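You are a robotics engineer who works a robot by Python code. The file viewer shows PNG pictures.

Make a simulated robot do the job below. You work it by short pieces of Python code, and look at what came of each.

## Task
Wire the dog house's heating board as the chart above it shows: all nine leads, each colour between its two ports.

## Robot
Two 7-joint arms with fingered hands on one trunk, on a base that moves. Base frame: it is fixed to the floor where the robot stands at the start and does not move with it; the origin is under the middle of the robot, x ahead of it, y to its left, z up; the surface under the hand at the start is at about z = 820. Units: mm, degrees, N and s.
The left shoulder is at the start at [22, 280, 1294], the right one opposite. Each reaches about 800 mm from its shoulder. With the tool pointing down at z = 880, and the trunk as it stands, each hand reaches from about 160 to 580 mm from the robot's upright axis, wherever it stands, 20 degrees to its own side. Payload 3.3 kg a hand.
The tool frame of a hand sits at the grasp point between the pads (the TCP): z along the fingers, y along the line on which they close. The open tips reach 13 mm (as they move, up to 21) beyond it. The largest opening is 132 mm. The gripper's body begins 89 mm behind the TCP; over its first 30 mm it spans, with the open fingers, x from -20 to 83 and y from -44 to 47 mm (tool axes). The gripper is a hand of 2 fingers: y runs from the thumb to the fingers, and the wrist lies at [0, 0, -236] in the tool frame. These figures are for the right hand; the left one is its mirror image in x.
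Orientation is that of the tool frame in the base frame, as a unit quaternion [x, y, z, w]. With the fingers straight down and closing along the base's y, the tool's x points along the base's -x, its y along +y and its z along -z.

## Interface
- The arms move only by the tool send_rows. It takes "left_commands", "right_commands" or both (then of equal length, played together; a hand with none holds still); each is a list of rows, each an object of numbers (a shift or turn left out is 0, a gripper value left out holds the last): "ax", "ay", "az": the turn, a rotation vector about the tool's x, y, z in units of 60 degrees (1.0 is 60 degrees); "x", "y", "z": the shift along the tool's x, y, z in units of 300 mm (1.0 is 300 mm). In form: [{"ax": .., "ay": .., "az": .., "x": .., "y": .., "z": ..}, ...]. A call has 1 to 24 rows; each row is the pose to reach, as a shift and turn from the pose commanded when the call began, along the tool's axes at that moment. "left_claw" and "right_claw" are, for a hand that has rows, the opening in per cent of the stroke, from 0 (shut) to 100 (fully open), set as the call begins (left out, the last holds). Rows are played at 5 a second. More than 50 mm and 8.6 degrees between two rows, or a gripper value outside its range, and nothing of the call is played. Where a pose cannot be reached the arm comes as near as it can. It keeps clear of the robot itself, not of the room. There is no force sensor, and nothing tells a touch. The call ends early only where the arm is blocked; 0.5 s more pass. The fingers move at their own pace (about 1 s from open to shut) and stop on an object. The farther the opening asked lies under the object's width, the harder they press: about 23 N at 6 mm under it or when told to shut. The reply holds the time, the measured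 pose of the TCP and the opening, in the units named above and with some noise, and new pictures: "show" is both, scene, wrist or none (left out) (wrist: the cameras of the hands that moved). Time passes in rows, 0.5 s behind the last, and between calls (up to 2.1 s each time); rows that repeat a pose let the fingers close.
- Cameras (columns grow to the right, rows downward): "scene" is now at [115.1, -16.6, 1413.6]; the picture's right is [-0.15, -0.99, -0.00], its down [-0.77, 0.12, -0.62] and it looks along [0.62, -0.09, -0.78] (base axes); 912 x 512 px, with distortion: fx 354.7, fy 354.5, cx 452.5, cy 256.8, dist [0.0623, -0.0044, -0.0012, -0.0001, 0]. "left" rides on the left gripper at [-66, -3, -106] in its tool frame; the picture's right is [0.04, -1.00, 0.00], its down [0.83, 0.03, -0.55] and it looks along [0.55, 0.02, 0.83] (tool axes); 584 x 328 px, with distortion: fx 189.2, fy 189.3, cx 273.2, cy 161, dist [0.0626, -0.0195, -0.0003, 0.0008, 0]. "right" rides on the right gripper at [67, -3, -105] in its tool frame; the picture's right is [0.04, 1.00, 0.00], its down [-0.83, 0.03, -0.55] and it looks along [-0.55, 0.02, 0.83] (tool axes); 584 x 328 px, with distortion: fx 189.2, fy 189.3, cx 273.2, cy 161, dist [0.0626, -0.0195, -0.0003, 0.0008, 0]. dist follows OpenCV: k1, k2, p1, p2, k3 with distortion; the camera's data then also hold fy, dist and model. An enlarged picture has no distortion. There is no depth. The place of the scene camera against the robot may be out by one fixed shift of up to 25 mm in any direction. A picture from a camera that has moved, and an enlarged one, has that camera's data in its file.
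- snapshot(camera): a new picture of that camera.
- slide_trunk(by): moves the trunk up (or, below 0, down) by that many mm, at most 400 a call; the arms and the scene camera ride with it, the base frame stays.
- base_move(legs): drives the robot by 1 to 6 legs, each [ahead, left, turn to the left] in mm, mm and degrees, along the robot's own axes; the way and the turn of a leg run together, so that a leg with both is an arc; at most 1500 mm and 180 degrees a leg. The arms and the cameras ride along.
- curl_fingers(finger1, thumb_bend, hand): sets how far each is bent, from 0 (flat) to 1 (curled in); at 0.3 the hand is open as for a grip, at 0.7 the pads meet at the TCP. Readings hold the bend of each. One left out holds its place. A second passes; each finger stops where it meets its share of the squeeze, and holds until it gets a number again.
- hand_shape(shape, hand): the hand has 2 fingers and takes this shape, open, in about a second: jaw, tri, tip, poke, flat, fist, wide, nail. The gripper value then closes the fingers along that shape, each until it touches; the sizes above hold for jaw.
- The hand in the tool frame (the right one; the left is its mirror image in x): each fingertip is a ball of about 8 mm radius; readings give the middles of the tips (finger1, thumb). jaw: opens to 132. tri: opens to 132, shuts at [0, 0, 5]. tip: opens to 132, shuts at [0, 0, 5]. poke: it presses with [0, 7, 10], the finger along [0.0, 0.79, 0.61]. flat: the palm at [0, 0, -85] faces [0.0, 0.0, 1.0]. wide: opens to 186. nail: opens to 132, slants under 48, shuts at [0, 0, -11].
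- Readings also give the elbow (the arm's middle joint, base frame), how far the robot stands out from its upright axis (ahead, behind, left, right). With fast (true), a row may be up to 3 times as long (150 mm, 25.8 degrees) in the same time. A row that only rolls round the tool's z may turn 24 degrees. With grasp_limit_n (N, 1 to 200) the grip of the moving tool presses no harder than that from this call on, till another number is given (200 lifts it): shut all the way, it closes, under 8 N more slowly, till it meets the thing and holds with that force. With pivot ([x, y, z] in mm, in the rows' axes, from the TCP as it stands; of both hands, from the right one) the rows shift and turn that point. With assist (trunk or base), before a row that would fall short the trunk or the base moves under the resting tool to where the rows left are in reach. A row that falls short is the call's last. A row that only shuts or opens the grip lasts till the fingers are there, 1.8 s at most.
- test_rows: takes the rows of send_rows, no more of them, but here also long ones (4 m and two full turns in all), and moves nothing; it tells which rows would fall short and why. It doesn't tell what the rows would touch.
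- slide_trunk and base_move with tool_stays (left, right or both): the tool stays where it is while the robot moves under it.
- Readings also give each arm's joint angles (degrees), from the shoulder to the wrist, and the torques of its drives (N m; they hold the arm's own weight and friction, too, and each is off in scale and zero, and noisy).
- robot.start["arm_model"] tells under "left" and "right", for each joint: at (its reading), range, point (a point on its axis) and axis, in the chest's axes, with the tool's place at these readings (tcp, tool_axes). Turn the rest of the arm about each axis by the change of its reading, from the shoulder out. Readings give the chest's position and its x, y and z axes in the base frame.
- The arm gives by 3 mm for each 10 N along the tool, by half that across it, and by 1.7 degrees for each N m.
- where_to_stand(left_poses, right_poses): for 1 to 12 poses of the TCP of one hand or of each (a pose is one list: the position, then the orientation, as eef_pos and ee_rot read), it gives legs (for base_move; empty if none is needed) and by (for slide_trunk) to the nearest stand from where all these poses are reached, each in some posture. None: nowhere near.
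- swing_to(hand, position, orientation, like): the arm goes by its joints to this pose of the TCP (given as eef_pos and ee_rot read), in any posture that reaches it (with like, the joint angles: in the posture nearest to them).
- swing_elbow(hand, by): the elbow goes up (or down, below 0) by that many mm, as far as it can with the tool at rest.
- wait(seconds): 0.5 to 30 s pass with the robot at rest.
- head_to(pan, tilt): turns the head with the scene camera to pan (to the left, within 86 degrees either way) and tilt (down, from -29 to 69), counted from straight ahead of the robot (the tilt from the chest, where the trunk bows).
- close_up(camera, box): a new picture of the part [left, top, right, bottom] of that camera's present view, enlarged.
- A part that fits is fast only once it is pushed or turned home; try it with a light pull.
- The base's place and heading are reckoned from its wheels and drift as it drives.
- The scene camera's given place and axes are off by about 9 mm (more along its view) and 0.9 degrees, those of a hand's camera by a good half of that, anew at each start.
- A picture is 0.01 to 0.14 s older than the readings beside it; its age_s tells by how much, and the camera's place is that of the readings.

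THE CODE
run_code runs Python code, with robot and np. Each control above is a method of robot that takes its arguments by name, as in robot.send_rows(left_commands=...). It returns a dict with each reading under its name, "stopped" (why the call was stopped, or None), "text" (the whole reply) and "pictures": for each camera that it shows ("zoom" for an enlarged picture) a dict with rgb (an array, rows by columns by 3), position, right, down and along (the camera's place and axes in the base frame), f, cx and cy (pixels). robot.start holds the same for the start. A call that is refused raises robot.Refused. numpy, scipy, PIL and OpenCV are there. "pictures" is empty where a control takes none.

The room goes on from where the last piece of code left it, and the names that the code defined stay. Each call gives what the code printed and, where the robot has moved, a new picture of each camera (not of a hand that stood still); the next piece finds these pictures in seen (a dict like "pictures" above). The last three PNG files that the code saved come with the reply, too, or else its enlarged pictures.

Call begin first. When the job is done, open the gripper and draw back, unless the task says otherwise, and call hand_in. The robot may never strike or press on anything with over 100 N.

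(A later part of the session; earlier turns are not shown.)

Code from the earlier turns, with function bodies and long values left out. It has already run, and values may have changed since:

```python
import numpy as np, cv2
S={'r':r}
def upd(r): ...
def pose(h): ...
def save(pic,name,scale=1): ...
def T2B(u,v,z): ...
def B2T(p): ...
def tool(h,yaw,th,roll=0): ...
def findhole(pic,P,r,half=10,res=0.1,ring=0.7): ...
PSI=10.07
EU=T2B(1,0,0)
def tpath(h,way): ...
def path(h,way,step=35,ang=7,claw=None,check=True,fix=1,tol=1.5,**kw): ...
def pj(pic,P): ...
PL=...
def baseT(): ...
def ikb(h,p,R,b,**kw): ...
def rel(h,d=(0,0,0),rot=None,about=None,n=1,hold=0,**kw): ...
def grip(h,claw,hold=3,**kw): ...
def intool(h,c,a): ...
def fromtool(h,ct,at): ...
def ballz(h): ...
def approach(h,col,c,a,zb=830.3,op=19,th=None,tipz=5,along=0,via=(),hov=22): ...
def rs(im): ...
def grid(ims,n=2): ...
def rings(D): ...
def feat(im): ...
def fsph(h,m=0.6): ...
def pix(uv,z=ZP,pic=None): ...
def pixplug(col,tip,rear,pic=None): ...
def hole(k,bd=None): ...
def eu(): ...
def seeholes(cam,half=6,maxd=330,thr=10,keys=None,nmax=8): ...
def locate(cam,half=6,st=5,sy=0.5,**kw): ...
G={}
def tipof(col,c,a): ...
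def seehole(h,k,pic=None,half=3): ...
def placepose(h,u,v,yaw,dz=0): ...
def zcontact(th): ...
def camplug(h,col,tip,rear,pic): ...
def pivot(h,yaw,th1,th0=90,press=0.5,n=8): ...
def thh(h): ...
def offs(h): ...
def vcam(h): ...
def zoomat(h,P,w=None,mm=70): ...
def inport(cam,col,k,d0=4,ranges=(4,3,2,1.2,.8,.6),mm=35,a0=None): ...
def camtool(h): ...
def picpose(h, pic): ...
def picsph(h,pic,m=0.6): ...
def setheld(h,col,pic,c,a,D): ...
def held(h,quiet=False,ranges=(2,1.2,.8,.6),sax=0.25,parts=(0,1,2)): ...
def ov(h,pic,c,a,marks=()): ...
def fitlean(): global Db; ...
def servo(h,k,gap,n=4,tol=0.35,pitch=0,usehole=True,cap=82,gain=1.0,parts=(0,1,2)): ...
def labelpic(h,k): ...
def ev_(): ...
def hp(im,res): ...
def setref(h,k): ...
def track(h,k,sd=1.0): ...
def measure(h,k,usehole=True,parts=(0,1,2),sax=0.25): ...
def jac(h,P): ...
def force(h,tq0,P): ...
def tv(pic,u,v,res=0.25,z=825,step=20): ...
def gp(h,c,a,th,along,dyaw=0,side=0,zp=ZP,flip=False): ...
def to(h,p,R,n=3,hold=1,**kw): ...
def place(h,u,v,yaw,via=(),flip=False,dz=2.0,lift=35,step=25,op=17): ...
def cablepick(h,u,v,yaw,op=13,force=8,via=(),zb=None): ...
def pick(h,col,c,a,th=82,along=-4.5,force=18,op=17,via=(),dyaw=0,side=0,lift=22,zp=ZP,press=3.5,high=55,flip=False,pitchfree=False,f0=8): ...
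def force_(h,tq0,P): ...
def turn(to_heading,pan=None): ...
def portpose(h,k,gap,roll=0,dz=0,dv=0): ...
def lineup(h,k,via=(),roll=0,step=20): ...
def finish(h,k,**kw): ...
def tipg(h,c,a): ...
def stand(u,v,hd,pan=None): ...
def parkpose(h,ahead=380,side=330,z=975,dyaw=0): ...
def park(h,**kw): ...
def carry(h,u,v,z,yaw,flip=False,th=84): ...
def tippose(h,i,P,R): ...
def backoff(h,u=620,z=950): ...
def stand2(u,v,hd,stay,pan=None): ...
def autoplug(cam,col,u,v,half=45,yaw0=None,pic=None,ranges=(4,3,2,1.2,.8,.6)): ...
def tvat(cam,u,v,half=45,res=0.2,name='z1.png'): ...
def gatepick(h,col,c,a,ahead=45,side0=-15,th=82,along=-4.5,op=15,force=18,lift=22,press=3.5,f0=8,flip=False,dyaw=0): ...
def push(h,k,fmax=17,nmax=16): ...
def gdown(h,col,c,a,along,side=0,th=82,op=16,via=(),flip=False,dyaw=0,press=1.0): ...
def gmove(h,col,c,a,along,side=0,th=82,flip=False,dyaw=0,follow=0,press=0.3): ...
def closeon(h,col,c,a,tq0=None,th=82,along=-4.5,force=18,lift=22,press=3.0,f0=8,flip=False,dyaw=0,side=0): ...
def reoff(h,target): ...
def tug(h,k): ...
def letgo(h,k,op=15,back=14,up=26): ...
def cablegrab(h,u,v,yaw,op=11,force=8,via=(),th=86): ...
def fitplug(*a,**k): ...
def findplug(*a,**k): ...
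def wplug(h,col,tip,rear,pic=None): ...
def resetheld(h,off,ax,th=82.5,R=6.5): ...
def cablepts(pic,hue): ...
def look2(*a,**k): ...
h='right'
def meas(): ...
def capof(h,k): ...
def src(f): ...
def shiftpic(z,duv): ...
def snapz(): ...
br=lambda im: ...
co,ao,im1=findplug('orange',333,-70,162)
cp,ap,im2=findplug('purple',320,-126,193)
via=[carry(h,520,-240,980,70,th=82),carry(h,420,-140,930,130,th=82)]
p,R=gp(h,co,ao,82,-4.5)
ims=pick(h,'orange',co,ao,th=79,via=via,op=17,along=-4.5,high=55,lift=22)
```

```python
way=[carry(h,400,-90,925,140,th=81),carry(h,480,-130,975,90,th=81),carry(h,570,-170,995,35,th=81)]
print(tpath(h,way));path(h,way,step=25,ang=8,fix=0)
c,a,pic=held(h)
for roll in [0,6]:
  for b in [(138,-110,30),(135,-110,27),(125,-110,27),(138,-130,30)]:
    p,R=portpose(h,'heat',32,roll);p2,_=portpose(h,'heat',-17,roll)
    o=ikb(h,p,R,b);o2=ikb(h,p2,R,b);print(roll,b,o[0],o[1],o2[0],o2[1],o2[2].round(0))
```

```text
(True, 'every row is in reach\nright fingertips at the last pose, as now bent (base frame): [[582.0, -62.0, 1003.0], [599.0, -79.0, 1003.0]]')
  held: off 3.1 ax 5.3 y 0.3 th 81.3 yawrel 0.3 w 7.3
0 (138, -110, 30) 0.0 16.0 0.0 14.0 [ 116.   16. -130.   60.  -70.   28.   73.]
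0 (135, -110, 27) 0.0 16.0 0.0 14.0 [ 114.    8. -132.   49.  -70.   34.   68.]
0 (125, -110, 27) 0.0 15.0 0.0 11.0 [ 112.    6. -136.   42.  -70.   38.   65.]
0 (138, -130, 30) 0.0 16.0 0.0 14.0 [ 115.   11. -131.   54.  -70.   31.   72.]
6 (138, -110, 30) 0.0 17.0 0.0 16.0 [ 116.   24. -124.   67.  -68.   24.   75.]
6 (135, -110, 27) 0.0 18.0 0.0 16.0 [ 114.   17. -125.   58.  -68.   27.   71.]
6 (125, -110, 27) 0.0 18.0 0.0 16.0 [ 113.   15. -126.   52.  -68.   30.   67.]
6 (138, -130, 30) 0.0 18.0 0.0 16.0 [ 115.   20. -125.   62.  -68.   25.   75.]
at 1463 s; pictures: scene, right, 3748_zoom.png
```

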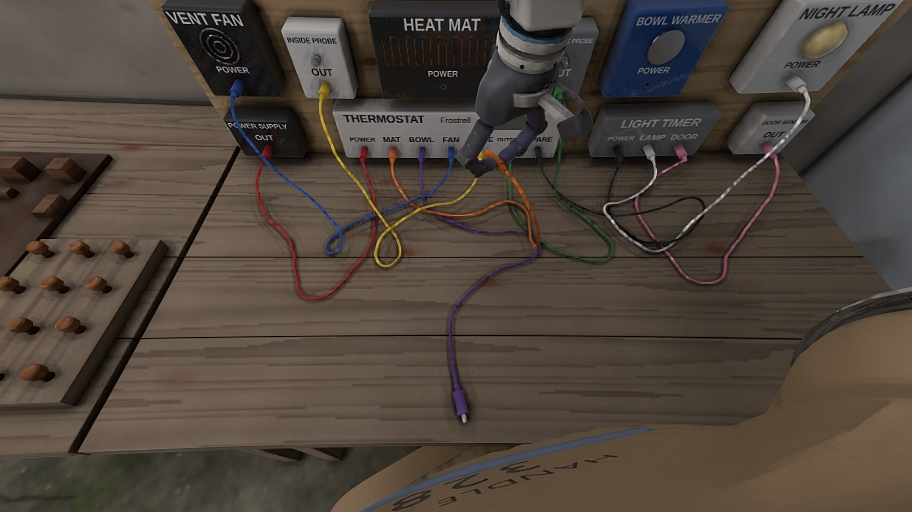

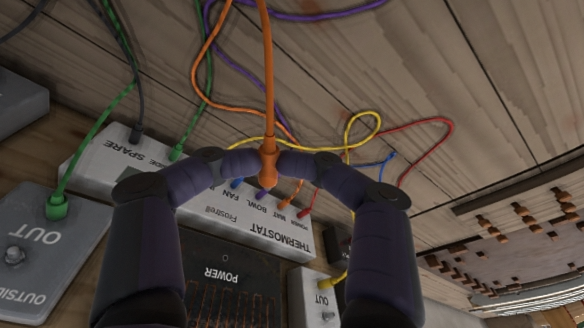

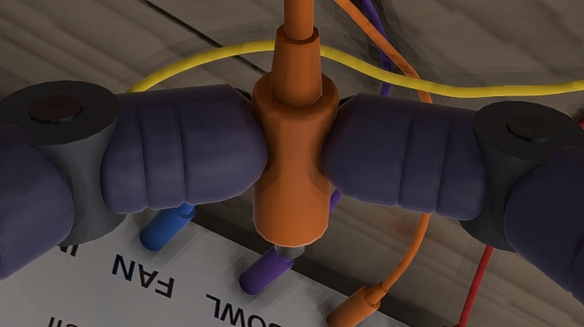

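```python
stand2(138,-110,30,'right',pan=-30)
locate('scene',half=9)
c,a,pic=held(h)
ims,ok=lineup(h,'heat',via=[carry(h,650,-120,985,8,th=81)],roll=0,step=20)
print(ok);save(grid(ims),'z1.png')
```

```text
base [ 139.1 -103.    29.7] None
board [ 0.48  0.07 -0.53] yaw 0.09 {'heat': 0.03, 'warmer': 0.05}
  held: off 3.2 ax 5.3 y 0.4 th 81.5 yawrel 0.3 w 7.3
  held: off 3.1 ax 5.3 y 0.3 th 81.4 yawrel 0.5 w 7.4
board [ 0.58  0.77 -0.38] yaw 0.09 {'heat': 0.0}
  gap 33.2 dv -0.20 dz -0.98 | yaw 0.2 pitch 0.2 | hole | off 3.2 ax 5.3 th 81.5 hand 81.3 w 7.4 | tq [18.21, -0.82, 3.58, -2.95, -0.01, -0.16]
  gap 13.5 dv 0.40 dz 0.83 | yaw 0.2 pitch 0.7 | hole | off 3.2 ax 5.4 th 82.0 hand 81.5 w 7.4 | tq [18.69, -0.75, 3.37, -3.03, 0.07, -0.2]
board [ 0.57  0.69 -0.39] yaw 0.09 {'heat': 0.0}
  gap 13.5 dv 0.41 dz 0.83 | yaw 0.2 pitch 0.7 | trk 1.00 [-0. -0.  0.] | off 3.2 ax 5.4 th 82.0 hand 81.5 w 7.4 | tq [18.69, -0.75, 3.37, -3.03, 0.07, -0.2]
  gap 3.1 dv 0.26 dz 0.12 | yaw 0.1 pitch 0.8 | trk 0.97 [-0.3 -0.1  0. ] | off 3.0 ax 5.3 th 82.1 hand 81.5 w 7.4 | tq [18.81, -0.76, 3.4, -3.17, 0.07, -0.19]
True
at 1471 s; pictures: scene, right, left, z1.png
```

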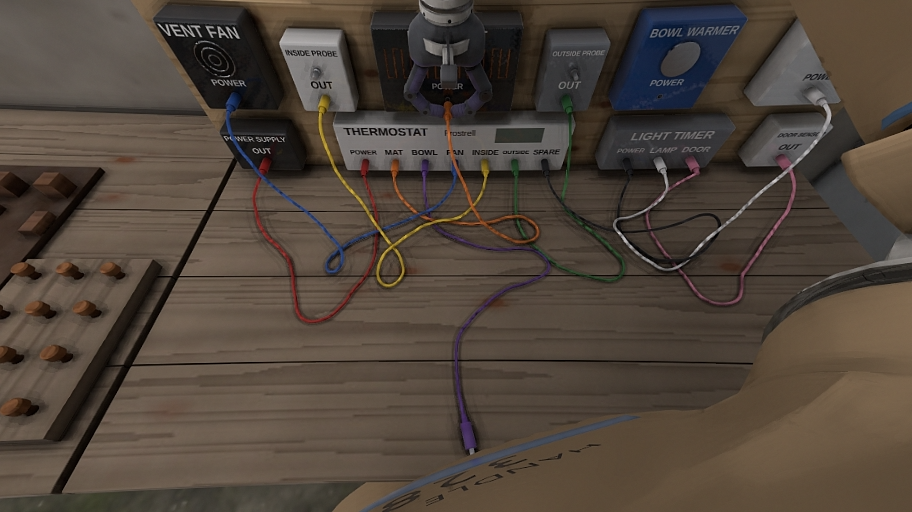

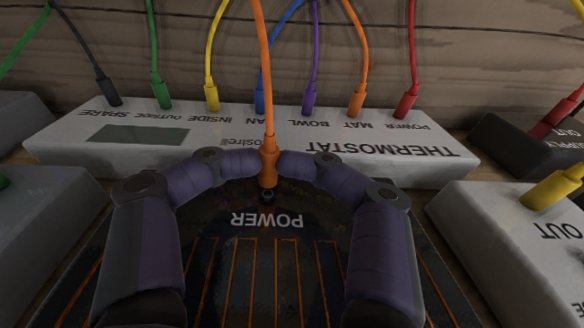

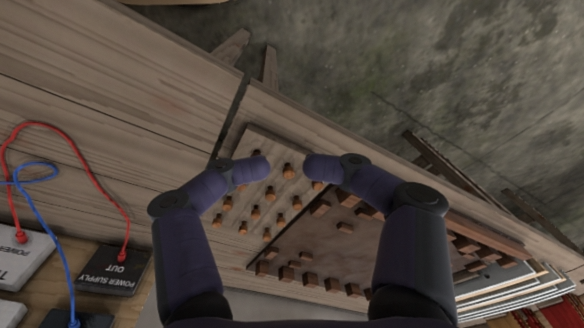

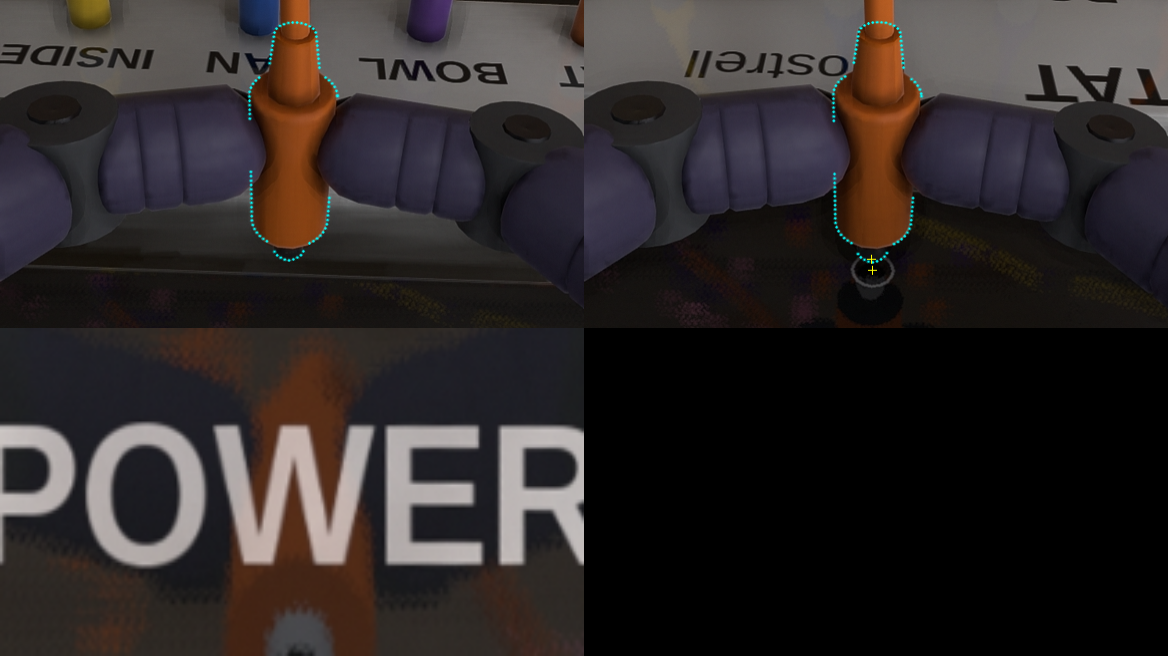

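```python
finish(h,'heat')
```

```text
gap 3.1 dv 0.26 dz 0.11 | yaw 0.1 pitch 0.8 | trk 0.98 [-0.  0.  0.] | off 3.0 ax 5.3 th 82.2 hand 81.5 w 7.4 | tq [18.81, -0.76, 3.4, -3.17, 0.07, -0.19]
  gap 1.0 dv 0.76 dz -0.70 | yaw -0.1 pitch 1.2 | trk 0.97 [-0.3  0.1 -0.7] | off 3.2 ax 5.4 th 82.5 hand 81.3 w 7.4 | tq [19.04, -1.42, 3.1, -3.78, -0.06, -0.05]
      F [-0.41 -0.29  0.23]
  gap -1.6 dv -0.08 dz -1.46 | yaw -0.7 pitch 6.3 | trk 0.98 [-0.1  0.4  0.2] | off 4.9 ax 5.4 th 87.7 hand 81.3 w 7.0 | tq [19.03, -1.02, 2.91, -4.51, 0.24, -0.82]
      F [ 3.13  0.21 -0.4 ]
  gap -1.7 dv -0.08 dz -1.54 | yaw -1.4 pitch 2.6 | trk 0.96 [ 1.  -1.5  0. ] | off 4.7 ax 5.4 th 84.0 hand 81.5 w 6.2 | tq [19.94, -1.14, 2.99, -4.83, 0.39, -0.96]
      F [3.54 0.41 0.79]
  gap -3.6 dv -0.03 dz -1.45 | yaw -1.0 pitch 3.7 | trk 0.97 [ 0.1 -0.1  0.9] | off 5.0 ax 5.4 th 85.2 hand 81.5 w 5.7 | tq [20.05, -0.74, 2.42, -6.13, 0.41, -1.62]
      F [6.64 0.1  0.52]
  gap -5.0 dv -0.02 dz -1.37 | yaw -0.7 pitch 2.0 | trk 0.96 [-0.3  0.7 -0.5] | off 5.4 ax 5.2 th 83.4 hand 81.5 w 5.6 | tq [21.0, -0.14, 1.9, -7.6, 0.68, -2.7]
      F [11.18 -0.05  1.28]
  gap -6.1 dv -0.05 dz -1.28 | yaw -0.7 pitch 2.5 | trk 0.97 [-1.1  0.   0.1] | off 5.7 ax 5.1 th 83.9 hand 81.6 w 5.6 | tq [21.66, 0.22, 1.5, -8.43, 0.89, -3.35]
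      F [14.12 -0.03  1.48]
  gap -9.1 dv -0.06 dz -0.53 | yaw -0.5 pitch 0.8 | trk 0.97 [1.2 1.  0.3] | off 5.8 ax 5.1 th 82.4 hand 81.6 w 5.6 | tq [21.66, -0.21, 1.71, -7.58, 0.67, -2.55]
      F [10.46 -0.33  2.02]
  gap -10.2 dv -0.01 dz -0.38 | yaw -0.5 pitch 2.1 | trk 0.97 [-0.2 -0.9 -0.4] | off 6.2 ax 5.0 th 83.7 hand 81.6 w 5.6 | tq [20.95, -0.12, 1.56, -8.0, 1.19, -2.99]
      F [13.41  0.85 -0.19]
  gap -9.9 dv -0.05 dz -0.82 | yaw 0.2 pitch 1.7 | trk 0.98 [0.3 0.  0.2] | off 5.9 ax 5.6 th 83.1 hand 81.5 w 5.3 | tq [19.11, -0.7, 2.94, -3.01, -0.75, 0.48]
tug F -3.5 moved 0.3
SEATED heat
at 1482 s; pictures: scene, right, z1.png
```

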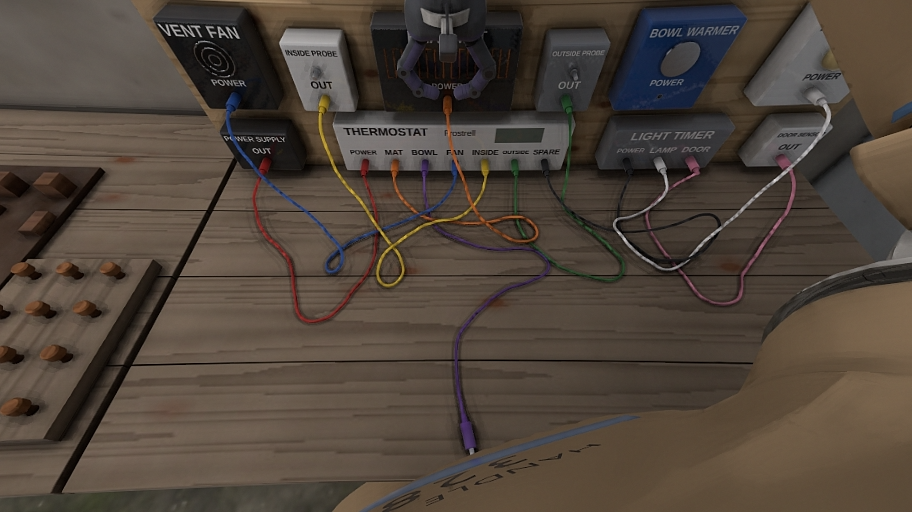

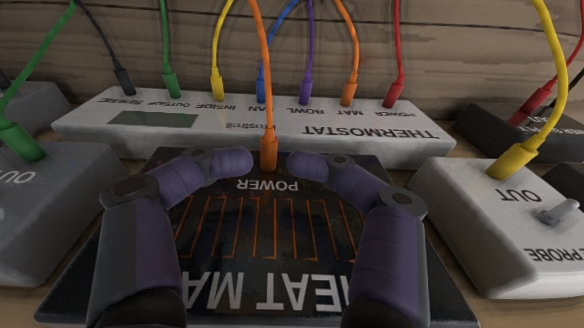

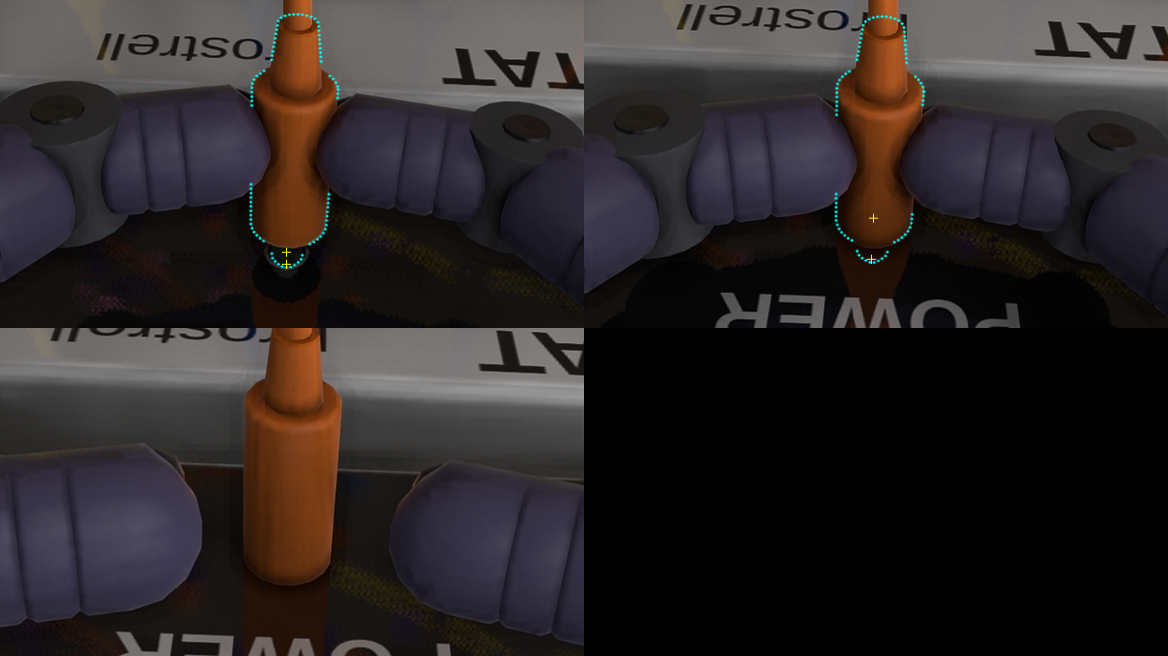

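```python
p0,R0=pose(h);path(h,[(p0-45*EU+[0,0,15],R0),(T2B(600,-170,1020),tool(h,PSI+35,82))],fix=0)
stand(75,-110,30,pan=-30)
locate('scene',half=9)
cp,ap,im2=findplug('purple',320,-127,193)
via=[carry(h,480,-170,980,90,th=80),carry(h,390,-140,930,150,th=80)]
p,R=gp(h,cp,ap,79,-4.5)
print(tpath(h,via+[(p+[0,0,55],R),(p,R)]));save(im2,'z1.png')
```

```text
base [  72.7 -112.4   29.9] None
board [ 0.42  0.01 -0.63] yaw 0.07 {'warmer': 0.03}
fit c [ 319.79 -126.9   826.51] yaw -166.8 pitch -0.1 {} n 209 inl 1.00
(True, 'every row is in reach\nright fingertips at the last pose, as now bent (base frame): [[348.0, -83.0, 827.0], [334.0, -50.0, 827.0]]')
at 1487 s; pictures: scene, right, left, z1.png
```

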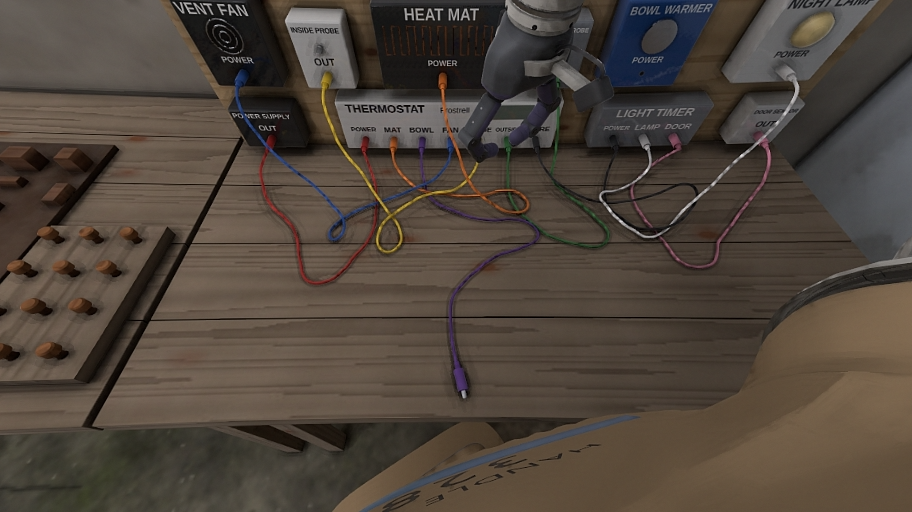

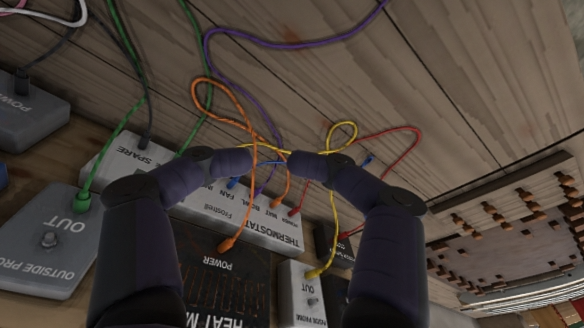

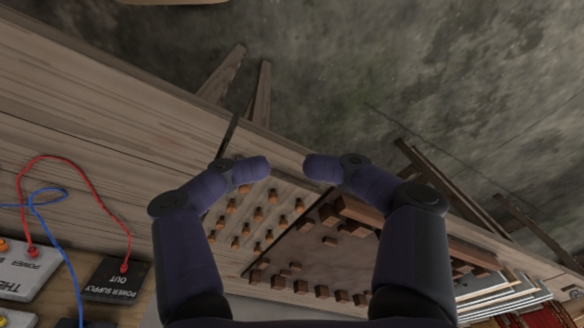

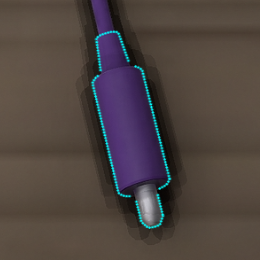

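```python
ims=pick(h,'purple',cp,ap,th=79,via=via,op=17,along=-4.5,high=55,lift=22);save(grid(ims),'z1.png')
```

```text
fit c [ 316.7  -126.    826.54] yaw -167.0 pitch 0.4 {} n 166 inl 0.94
down: err [ 0.18  0.85 -1.64] F [ 0.66 -1.72 -6.69]
fit c [ 317.34 -124.66  826.51] yaw -168.0 pitch 0.2 {'R': 6.44, 'r1': 4.13, 'r2': 3.02} n 105 inl 0.96
closed: off 0.7 ax 5.0 w 12.2
  held: off 2.0 ax 5.1 y 0.3 th 79.9 yawrel -0.2 w 9.6
at 1499 s; pictures: scene, right, z1.png
```

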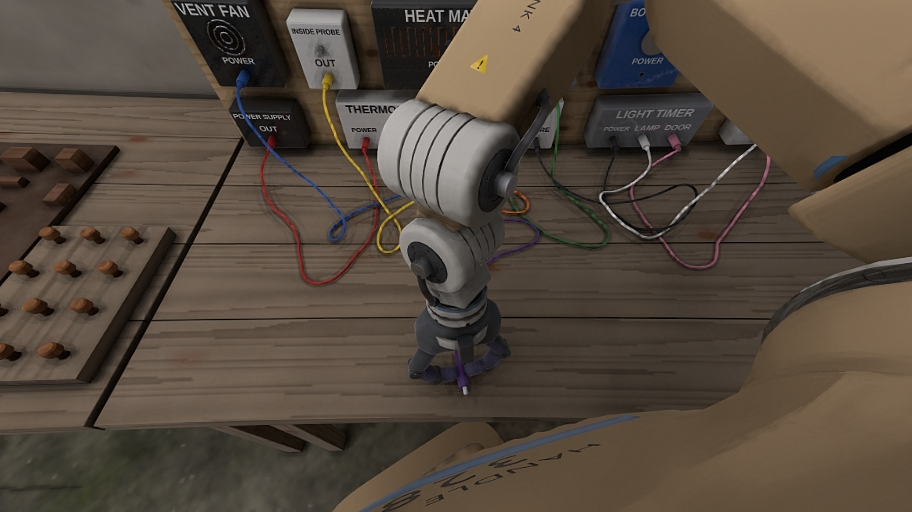

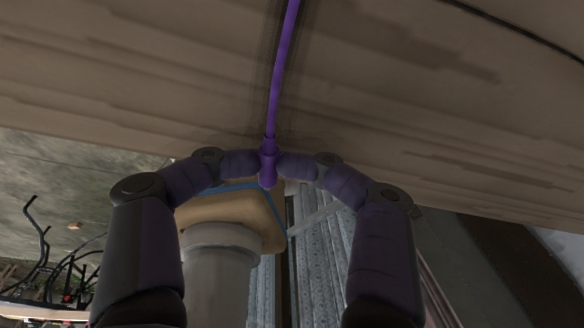

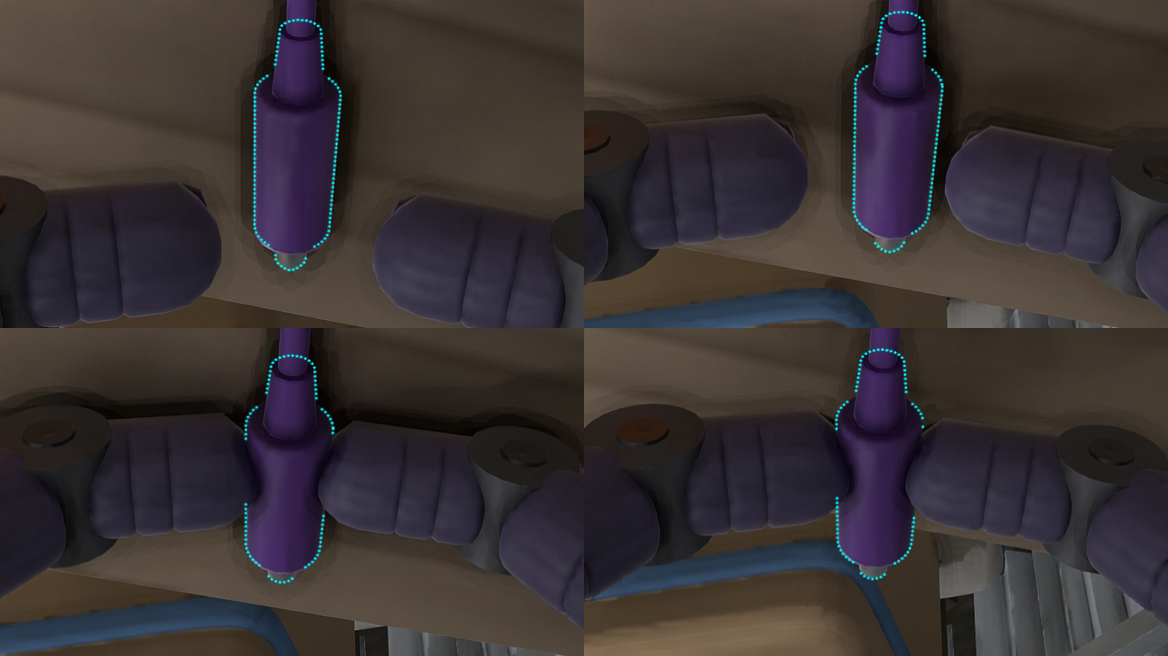

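```python
way=[carry(h,385,-150,925,160,th=80),carry(h,460,-200,975,105,th=80),carry(h,545,-290,995,45,th=81)]
print(tpath(h,way));path(h,way,step=25,ang=8,fix=0)
c,a,pic=held(h)
for b in [(140,-190,14),(138,-150,20),(138,-120,25),(130,-130,20),(138,-110,30)]:
    p,R=portpose(h,'warmer',32,0);p2,_=portpose(h,'warmer',-17,0)
    o=ikb(h,p,R,b);o2=ikb(h,p2,R,b);o3=ikb(h,*pose(h),b);o4=ikb(h,*carry(h,630,-390,985,10,th=81),b);print(b,o[0],o[1],o2[0],o2[1],o2[2].round(0),o3[:2],o4[:2])
```

```text
(True, 'every row is in reach\nright fingertips at the last pose, as now bent (base frame): [[577.0, -185.0, 1007.0], [597.0, -199.0, 1007.0]]')
  held: off 2.4 ax 5.1 y 0.3 th 80.3 yawrel -0.1 w 9.4
(140, -190, 14) 0.0 14.0 0.0 14.0 [ 116.   26. -129.   58.  -70.   26.   46.] (np.float64(0.0), np.float64(20.0)) (np.float64(0.0), np.float64(15.0))
(138, -150, 20) 0.0 10.0 0.0 11.0 [ 122.   43. -130.   71.  -73.   19.   45.] (np.float64(0.0), np.float64(12.0)) (np.float64(0.0), np.float64(9.0))
(138, -120, 25) 0.0 4.0 0.0 7.0 [ 129.   57. -133.   78.  -77.   15.   42.] (np.float64(0.0), np.float64(3.0)) (np.float64(0.0), np.float64(1.0))
(130, -130, 20) 0.0 10.0 0.0 11.0 [ 121.   44. -130.   66.  -73.   20.   40.] (np.float64(0.0), np.float64(12.0)) (np.float64(0.0), np.float64(8.0))
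(138, -110, 30) 6.0 0.0 0.0 2.0 [ 138.   68. -137.   83.  -82.   10.   40.] (np.float64(9.0), np.float64(0.0)) (np.float64(30.4), np.float64(0.0))
at 1505 s; pictures: scene, right, 3838_zoom.png
```

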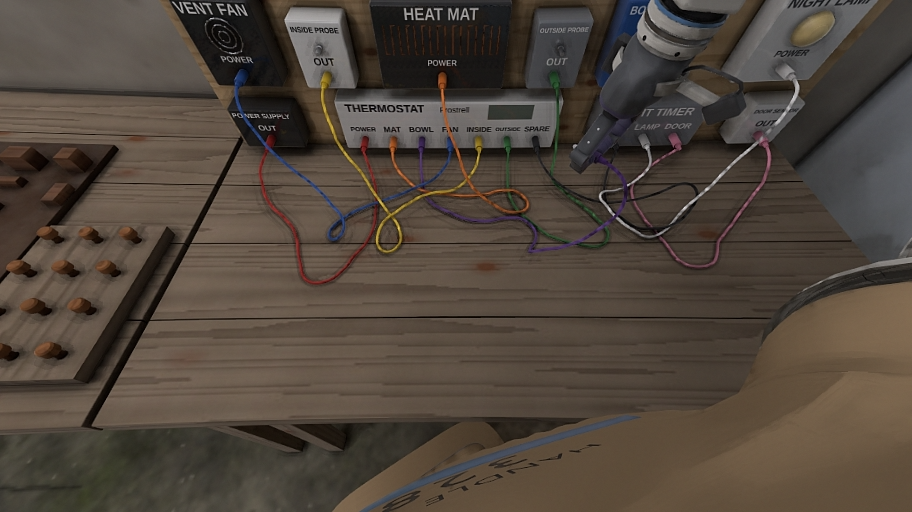

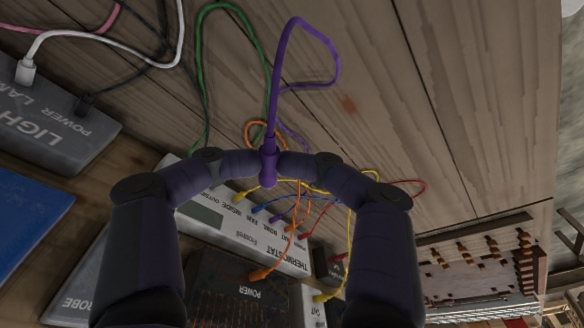

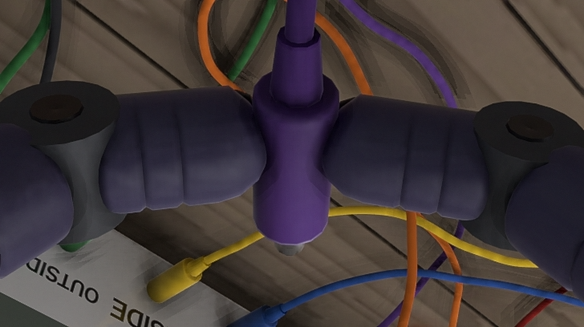

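```python
u0,v0,h0=baseT();stand2(u0,v0,17,'right');stand2(138,-175,17,'right',pan=-35)
locate('scene',half=9)
c,a,pic=held(h)
ims,ok=lineup(h,'warmer',via=[carry(h,630,-390,985,10,th=81)],roll=0,step=20)
print(ok);save(grid(ims),'z1.png')
```

```text
base [  78.6 -115.5   17.1] None
base [ 133.9 -171.9   17.4] None
no holes
  held: off 2.6 ax 5.1 y 0.3 th 80.6 yawrel -0.2 w 9.3
  held: off 2.4 ax 5.1 y 0.3 th 81.2 yawrel -0.5 w 9.3
board [0.98 1.1  0.33] yaw 0.09 {'warmer': 0.0}
  gap 32.8 dv 2.83 dz -1.30 | yaw -0.4 pitch 0.9 | hole | off 2.4 ax 5.1 th 81.2 hand 80.1 w 9.3 | tq [15.95, -2.93, 4.07, -2.18, 0.1, -0.17]
  gap 15.4 dv -0.10 dz 1.23 | yaw -0.4 pitch 0.9 | hole | off 2.5 ax 5.1 th 81.3 hand 80.5 w 9.3 | tq [17.17, -2.58, 3.94, -2.56, 0.2, -0.22]
board [0.98 1.96 0.97] yaw 0.09 {'warmer': 0.0}
  gap 15.3 dv -0.12 dz 0.99 | yaw -0.4 pitch 1.0 | trk 1.00 [ 0.  0. -0.] | off 2.5 ax 5.1 th 81.4 hand 80.5 w 9.3 | tq [17.17, -2.58, 3.94, -2.56, 0.2, -0.22]
  gap 3.2 dv -0.93 dz -1.18 | yaw -0.0 pitch -0.0 | trk 0.98 [ 0.1  0.7 -3. ] | off 2.4 ax 5.0 th 81.4 hand 81.4 w 9.3 | tq [17.08, -2.77, 3.55, -3.11, 0.23, -0.17]
  gap 1.5 dv 0.10 dz 0.83 | yaw -0.1 pitch -0.1 | trk 0.97 [ 1.1 -0.9  3.5] | off 2.4 ax 5.0 th 81.3 hand 81.5 w 9.3 | tq [16.94, -3.16, 3.39, -3.29, 0.2, -0.06]
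  gap 2.9 dv 0.91 dz -0.07 | yaw -0.1 pitch -0.2 | trk 0.97 [-1.1  1.4 -1. ] | off 2.4 ax 5.0 th 81.2 hand 81.3 w 9.3 | tq [17.17, -2.91, 3.49, -3.36, 0.12, -0.01]
  gap 2.7 dv 0.79 dz 0.04 | yaw -0.0 pitch -0.0 | trk 0.98 [-0.1  0.   0.1] | off 2.4 ax 5.0 th 81.3 hand 81.5 w 9.3 | tq [17.22, -2.87, 3.47, -2.95, 0.12, -0.11]
True
at 1518 s; pictures: scene, right, left, z1.png
```

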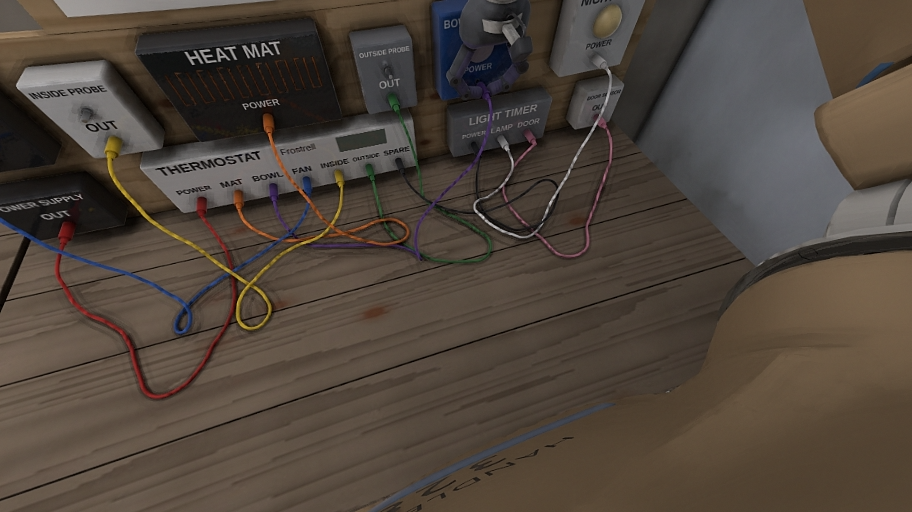

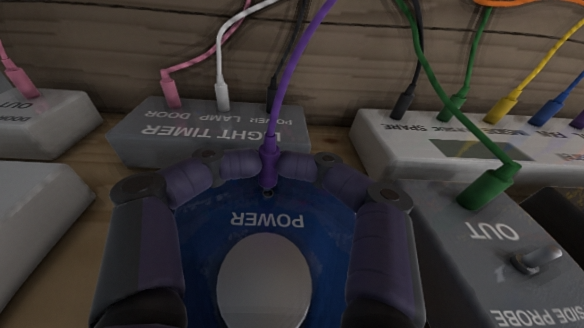

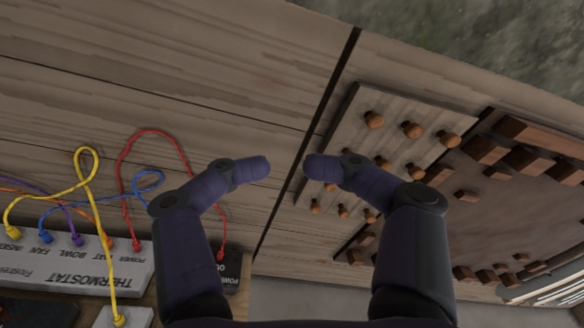

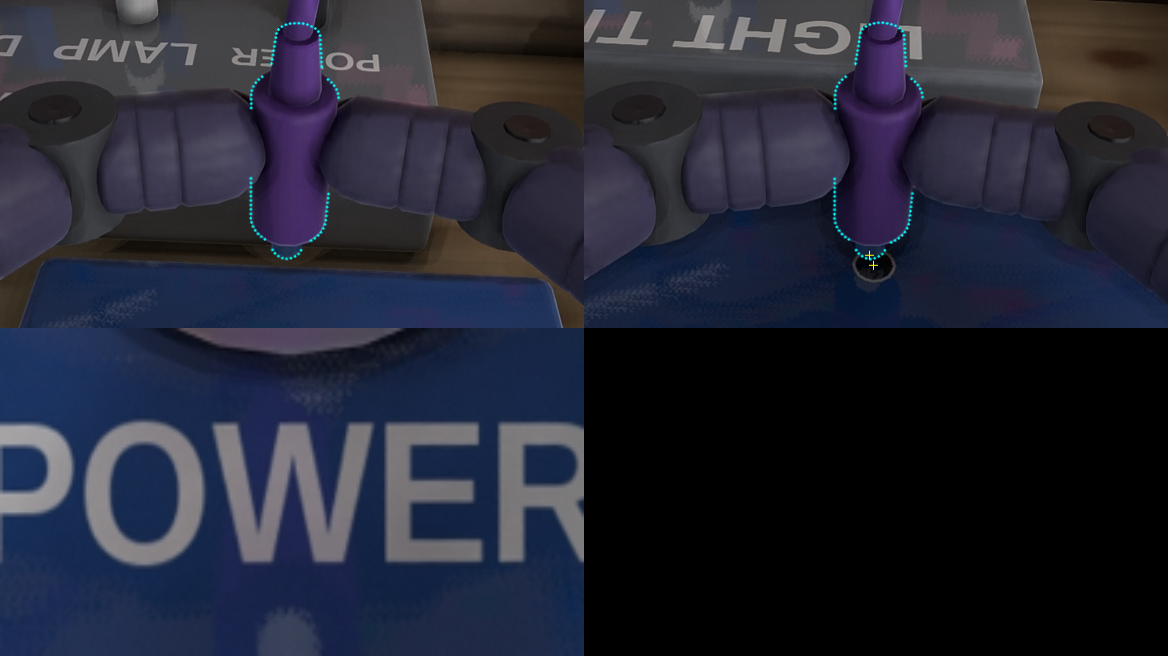

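```python
k='warmer'
c,a,t,P,pic=measure(h,k)
z=zoomat('scene',t,mm=25,w=110)
uv=pj(z,P)[0];uvt=pj(z,t)[0];print(uv,uvt)
im0=np.clip(z['rgb'].astype(float)*2.2,0,255).astype(np.uint8)
for q,colr in[(uv,(255,255,0)),(uvt,(0,255,255))]:cv2.drawMarker(im0,(int(round(q[0])),int(round(q[1]))),colr,cv2.MARKER_CROSS,6,1)
save(cv2.resize(im0[200:360,380:560],None,fx=5,fy=5,interpolation=cv2.INTER_CUBIC),'z1.png')
print(findhole(z,P,3.2,5)[:2])
```

```text
gap 2.7 dv 0.80 dz 0.03 | yaw -0.0 pitch -0.0 | trk 0.98 [-0.  0.  0.] | off 2.4 ax 5.0 th 81.3 hand 81.5 w 9.3 | tq [17.22, -2.87, 3.47, -2.95, 0.12, -0.11]
[446.92 244.16] [455.71 251.01]
(array([449.61, 247.35]), np.float64(19.737158091047377))
at 1518 s; pictures: z1.png
```

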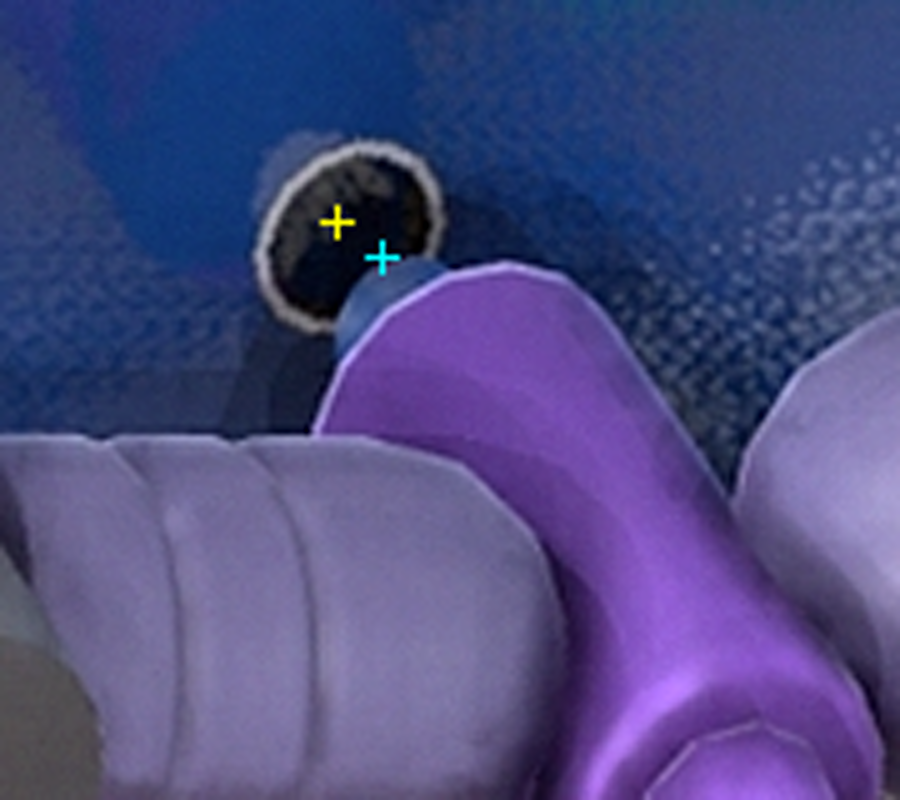

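```python
zs=shiftpic(z,np.array([449.8,247.4])-pj(z,P)[0]);sph=picsph(h,pic)
c2,a2,D2=fitplug([pic,zs],c+[0,0,-1.0],a,G[h]['D'],sph=sph,ranges=(3,2,1.2,.8,.6),free='R r1 r2',verbose=True)
e=P-tipg(h,c2,a2);print('P-t',B2T(e))
rel(h,0.7*ev_()+[0,0,float(np.clip(B2T(e)[2],0,1.5))],n=1,hold=1)
finish(h,'warmer')
```

```text
fit c [ 738.67 -418.92  984.1 ] yaw 0.1 pitch 0.4 {'R': 6.47, 'r1': 4.04, 'r2': 2.93} n 206 inl 0.94
P-t [2.07 0.75 0.56]
  gap 2.2 dv 0.13 dz -0.65 | yaw -0.1 pitch 0.0 | trk 0.98 [ 0.1 -0.4 -0.7] | off 2.4 ax 5.0 th 81.4 hand 81.4 w 9.3 | tq [16.81, -3.1, 3.41, -3.32, 0.03, -0.03]
  gap -0.6 dv -0.10 dz -1.98 | yaw 0.2 pitch 3.5 | trk 0.97 [1.  0.2 0.3] | off 3.1 ax 5.2 th 84.9 hand 81.4 w 9.3 | tq [17.58, -3.15, 3.48, -3.82, 0.47, -0.46]
      F [ 2.4  -0.1   0.18]
  gap -1.8 dv -0.08 dz -1.90 | yaw -0.1 pitch 3.1 | trk 0.98 [-0.2 -0.5  0.4] | off 3.4 ax 5.0 th 84.4 hand 81.4 w 7.6 | tq [18.08, -2.91, 3.69, -3.97, 0.97, -0.74]
      F [ 4.49  0.21 -0.05]
  gap -3.1 dv -0.13 dz -1.83 | yaw -0.9 pitch 3.1 | trk 0.98 [-0.2  1.4 -1.8] | off 3.7 ax 5.1 th 84.6 hand 81.4 w 7.5 | tq [18.77, -3.42, 4.06, -4.62, 1.75, -1.02]
      F [ 7.34  1.16 -0.26]
  gap -4.8 dv -0.19 dz -1.59 | yaw -1.5 pitch 0.3 | trk 0.98 [-0.3 -1.3  0.4] | off 4.0 ax 5.0 th 81.9 hand 81.7 w 7.1 | tq [20.53, -3.54, 4.26, -6.37, 2.84, -1.79]
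      F [12.43  1.19  0.6 ]
  gap -6.0 dv -0.17 dz -1.41 | yaw -1.2 pitch 1.8 | trk 0.96 [ 1.2 -0.3  0.9] | off 4.5 ax 4.9 th 83.4 hand 81.7 w 7.1 | tq [20.81, -3.31, 4.22, -6.96, 3.43, -2.35]
      F [15.99  0.96 -0.27]
  gap -9.4 dv -0.16 dz -1.35 | yaw -1.0 pitch 1.4 | trk 0.95 [-1.7  0.1 -1.2] | off 4.4 ax 4.9 th 82.9 hand 81.6 w 7.1 | tq [20.84, -2.68, 3.73, -6.31, 2.67, -1.72]
      F [11.81  0.35  0.67]
  gap -9.8 dv -0.28 dz -0.93 | yaw -0.9 pitch 1.5 | trk 0.98 [-0. -0.  0.] | off 4.7 ax 4.9 th 83.1 hand 81.7 w 7.1 | tq [21.2, -3.62, 4.2, -7.06, 3.7, -2.15]
      F [16.    1.62 -0.26]
  gap -9.1 dv -0.15 dz -1.68 | yaw -0.7 pitch 2.6 | trk 0.97 [ 1.  -0.5  1.1] | off 4.4 ax 5.6 th 83.9 hand 81.4 w 6.7 | tq [16.47, -2.64, 3.29, -1.7, -0.63, 0.87]
tug F -4.6 moved 0.7
SEATED warmer
at 1530 s; pictures: scene, right, z1.png
```

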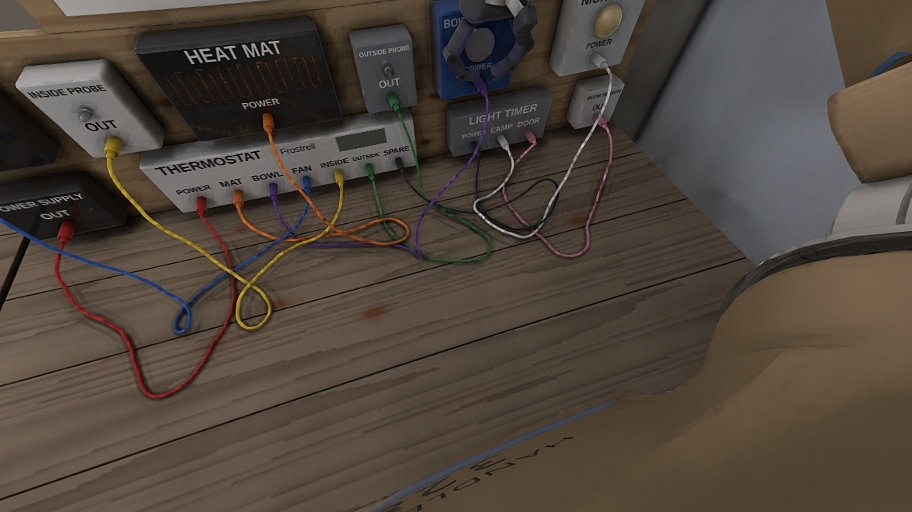

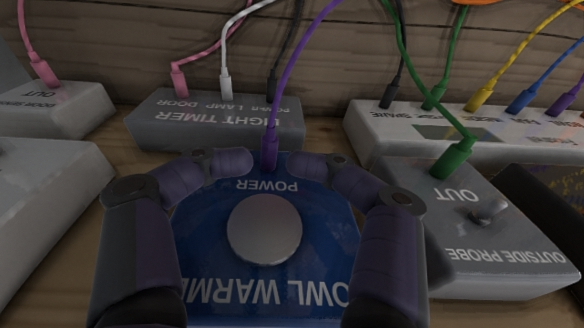

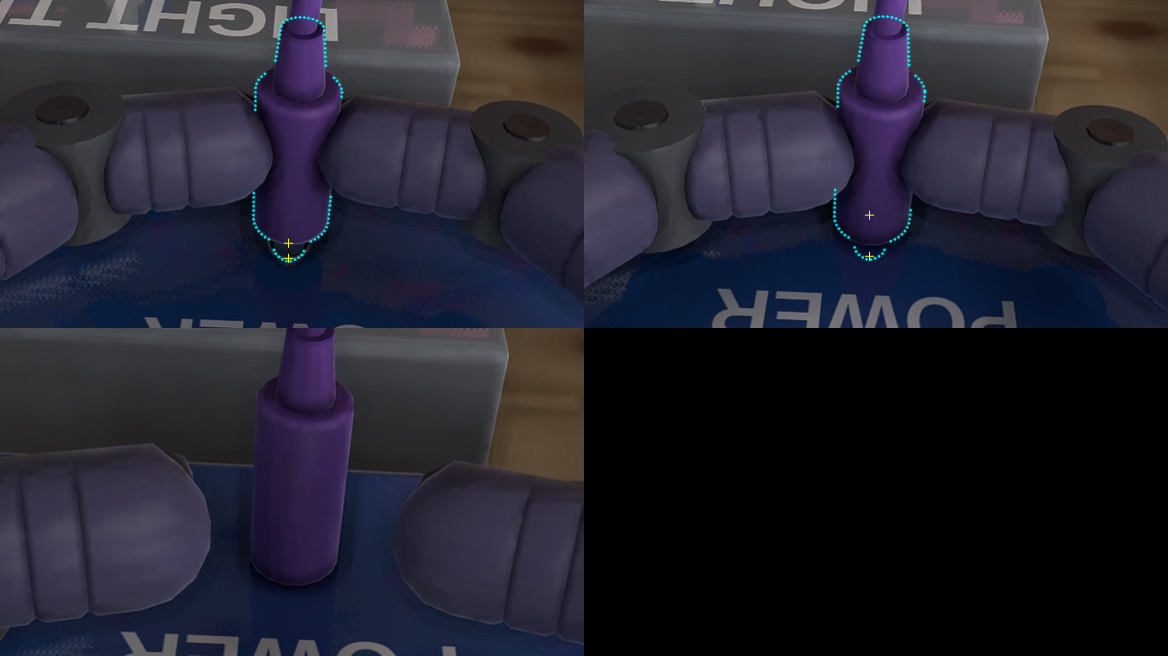

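```python
p0,R0=pose(h);way=[(p0-45*EU+[0,0,15],R0),(T2B(600,-440,1020),tool(h,PSI+20,82)),(T2B(450,-430,970),tool(h,PSI+55,85))]
print(tpath(h,way));path(h,way,fix=0)
print(B2T(np.array(S['r']['right_elbow'])))
upd(robot.head_to(pan=-25,tilt=45))
PL=[('red','supply'),('red','TPOWER'),('orange','MAT'),('purple','BOWL'),('blue','FAN'),('yellow','INSIDE'),('green','OUTSIDE'),('black','SPARE'),('black','LPOWER'),('white','LLAMP'),('pink','LDOOR'),('pink','door'),('blue','vent'),('yellow','iprobe'),('orange','heat'),('green','oprobe'),('purple','warmer'),('white','lamp')]
T=[]
for col,k in PL:
    r=inport('scene',col,k,d0=0.5);z=r[4];uv=pj(z,hole(k)-10*eu())[0];x,y=int(uv[0]),int(uv[1])
    im=np.pad(z['rgb'],((200,200),(200,200),(0,0)))[y+200-130:y+200+130,x+200-130:x+200+130]
    T.append(np.clip(im.astype(float)*1.7,0,255).astype(np.uint8))
save(np.vstack([np.hstack(T[i:i+6]) for i in (0,6,12)]),'z1.png')
```

```text
(False, 'right hand would fall short: row 6 (row 6: joint 3, 4 at its end (1 is at the shoulder); short by 43.0 mm and 10.0 degrees; the last pose is in reach with the trunk moved by -150.0 mm; with assist the robot looks for a place from which the rows are in reach)\nright fingertips at the last pose, as now bent (base frame): [[500.0, -337.0, 982.0], [533.0, -353.0, 982.0]]')
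NOT IN REACH: right hand would fall short: row 6 (row 6: joint 3, 4 at its end (1 is at the shoulder); short by 43.0 mm and 10.0 degrees; the last pose is in reach with the trunk moved by -150.0 mm; with assist the robot looks for a place from which the rows are in reach)
right fingertips at the last pose, as now bent (base frame): [[500.0, -337.0, 982.0], [533.0, -353.0, 982.0]]
Traceback (most recent call last):
  File "code250", line 2, in <module>
    print(tpath(h,way));path(h,way,fix=0)
                        ~~~~^^^^^^^^^^^^^
  File "code23", line 23, in path
    if not ok: print('NOT IN REACH:',t);raise RuntimeError('reach')
                                        ^^^^^^^^^^^^^^^^^^^^^^^^^^^
RuntimeError: reach
at 1530 s; pictures: scene
```

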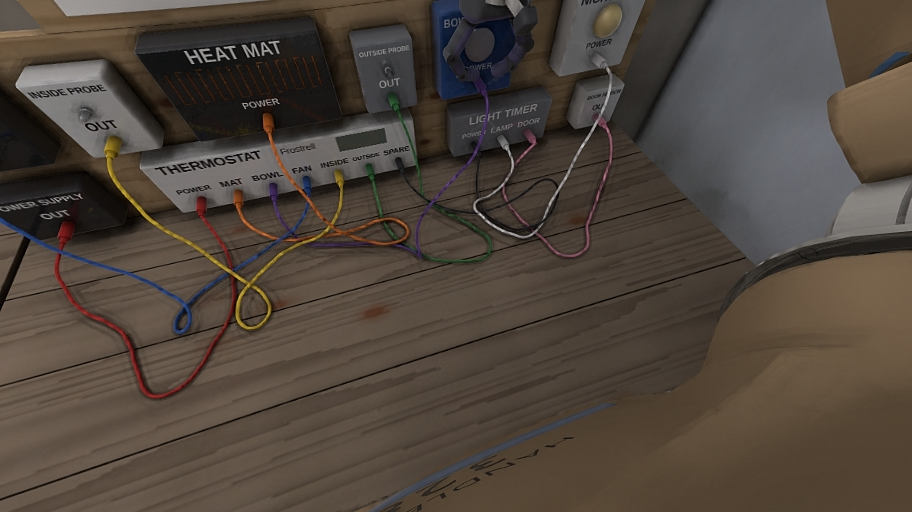

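```python
p0,R0=pose(h);way=[(p0-45*EU+[0,0,15],R0),(T2B(610,-450,1015),tool(h,PSI+20,82))]
path(h,way,fix=0)
for cand in [(540,-560,960,30,80),(520,-540,940,40,80),(500,-500,930,50,80),(480,-470,920,60,80)]:
    print(cand,tpath(h,[carry(h,*cand[:4],th=cand[4])])[0],ikb(h,*carry(h,*cand[:4],th=cand[4]),baseT())[3].round(0))
```

```text
(540, -560, 960, 30, 80) False [ 375. -688. 1241.]
(520, -540, 940, 40, 80) False [ 369. -694. 1225.]
(500, -500, 930, 50, 80) False [ 364. -698. 1216.]
(480, -470, 920, 60, 80) False [ 367. -697. 1207.]
at 1531 s; pictures: scene, right
```

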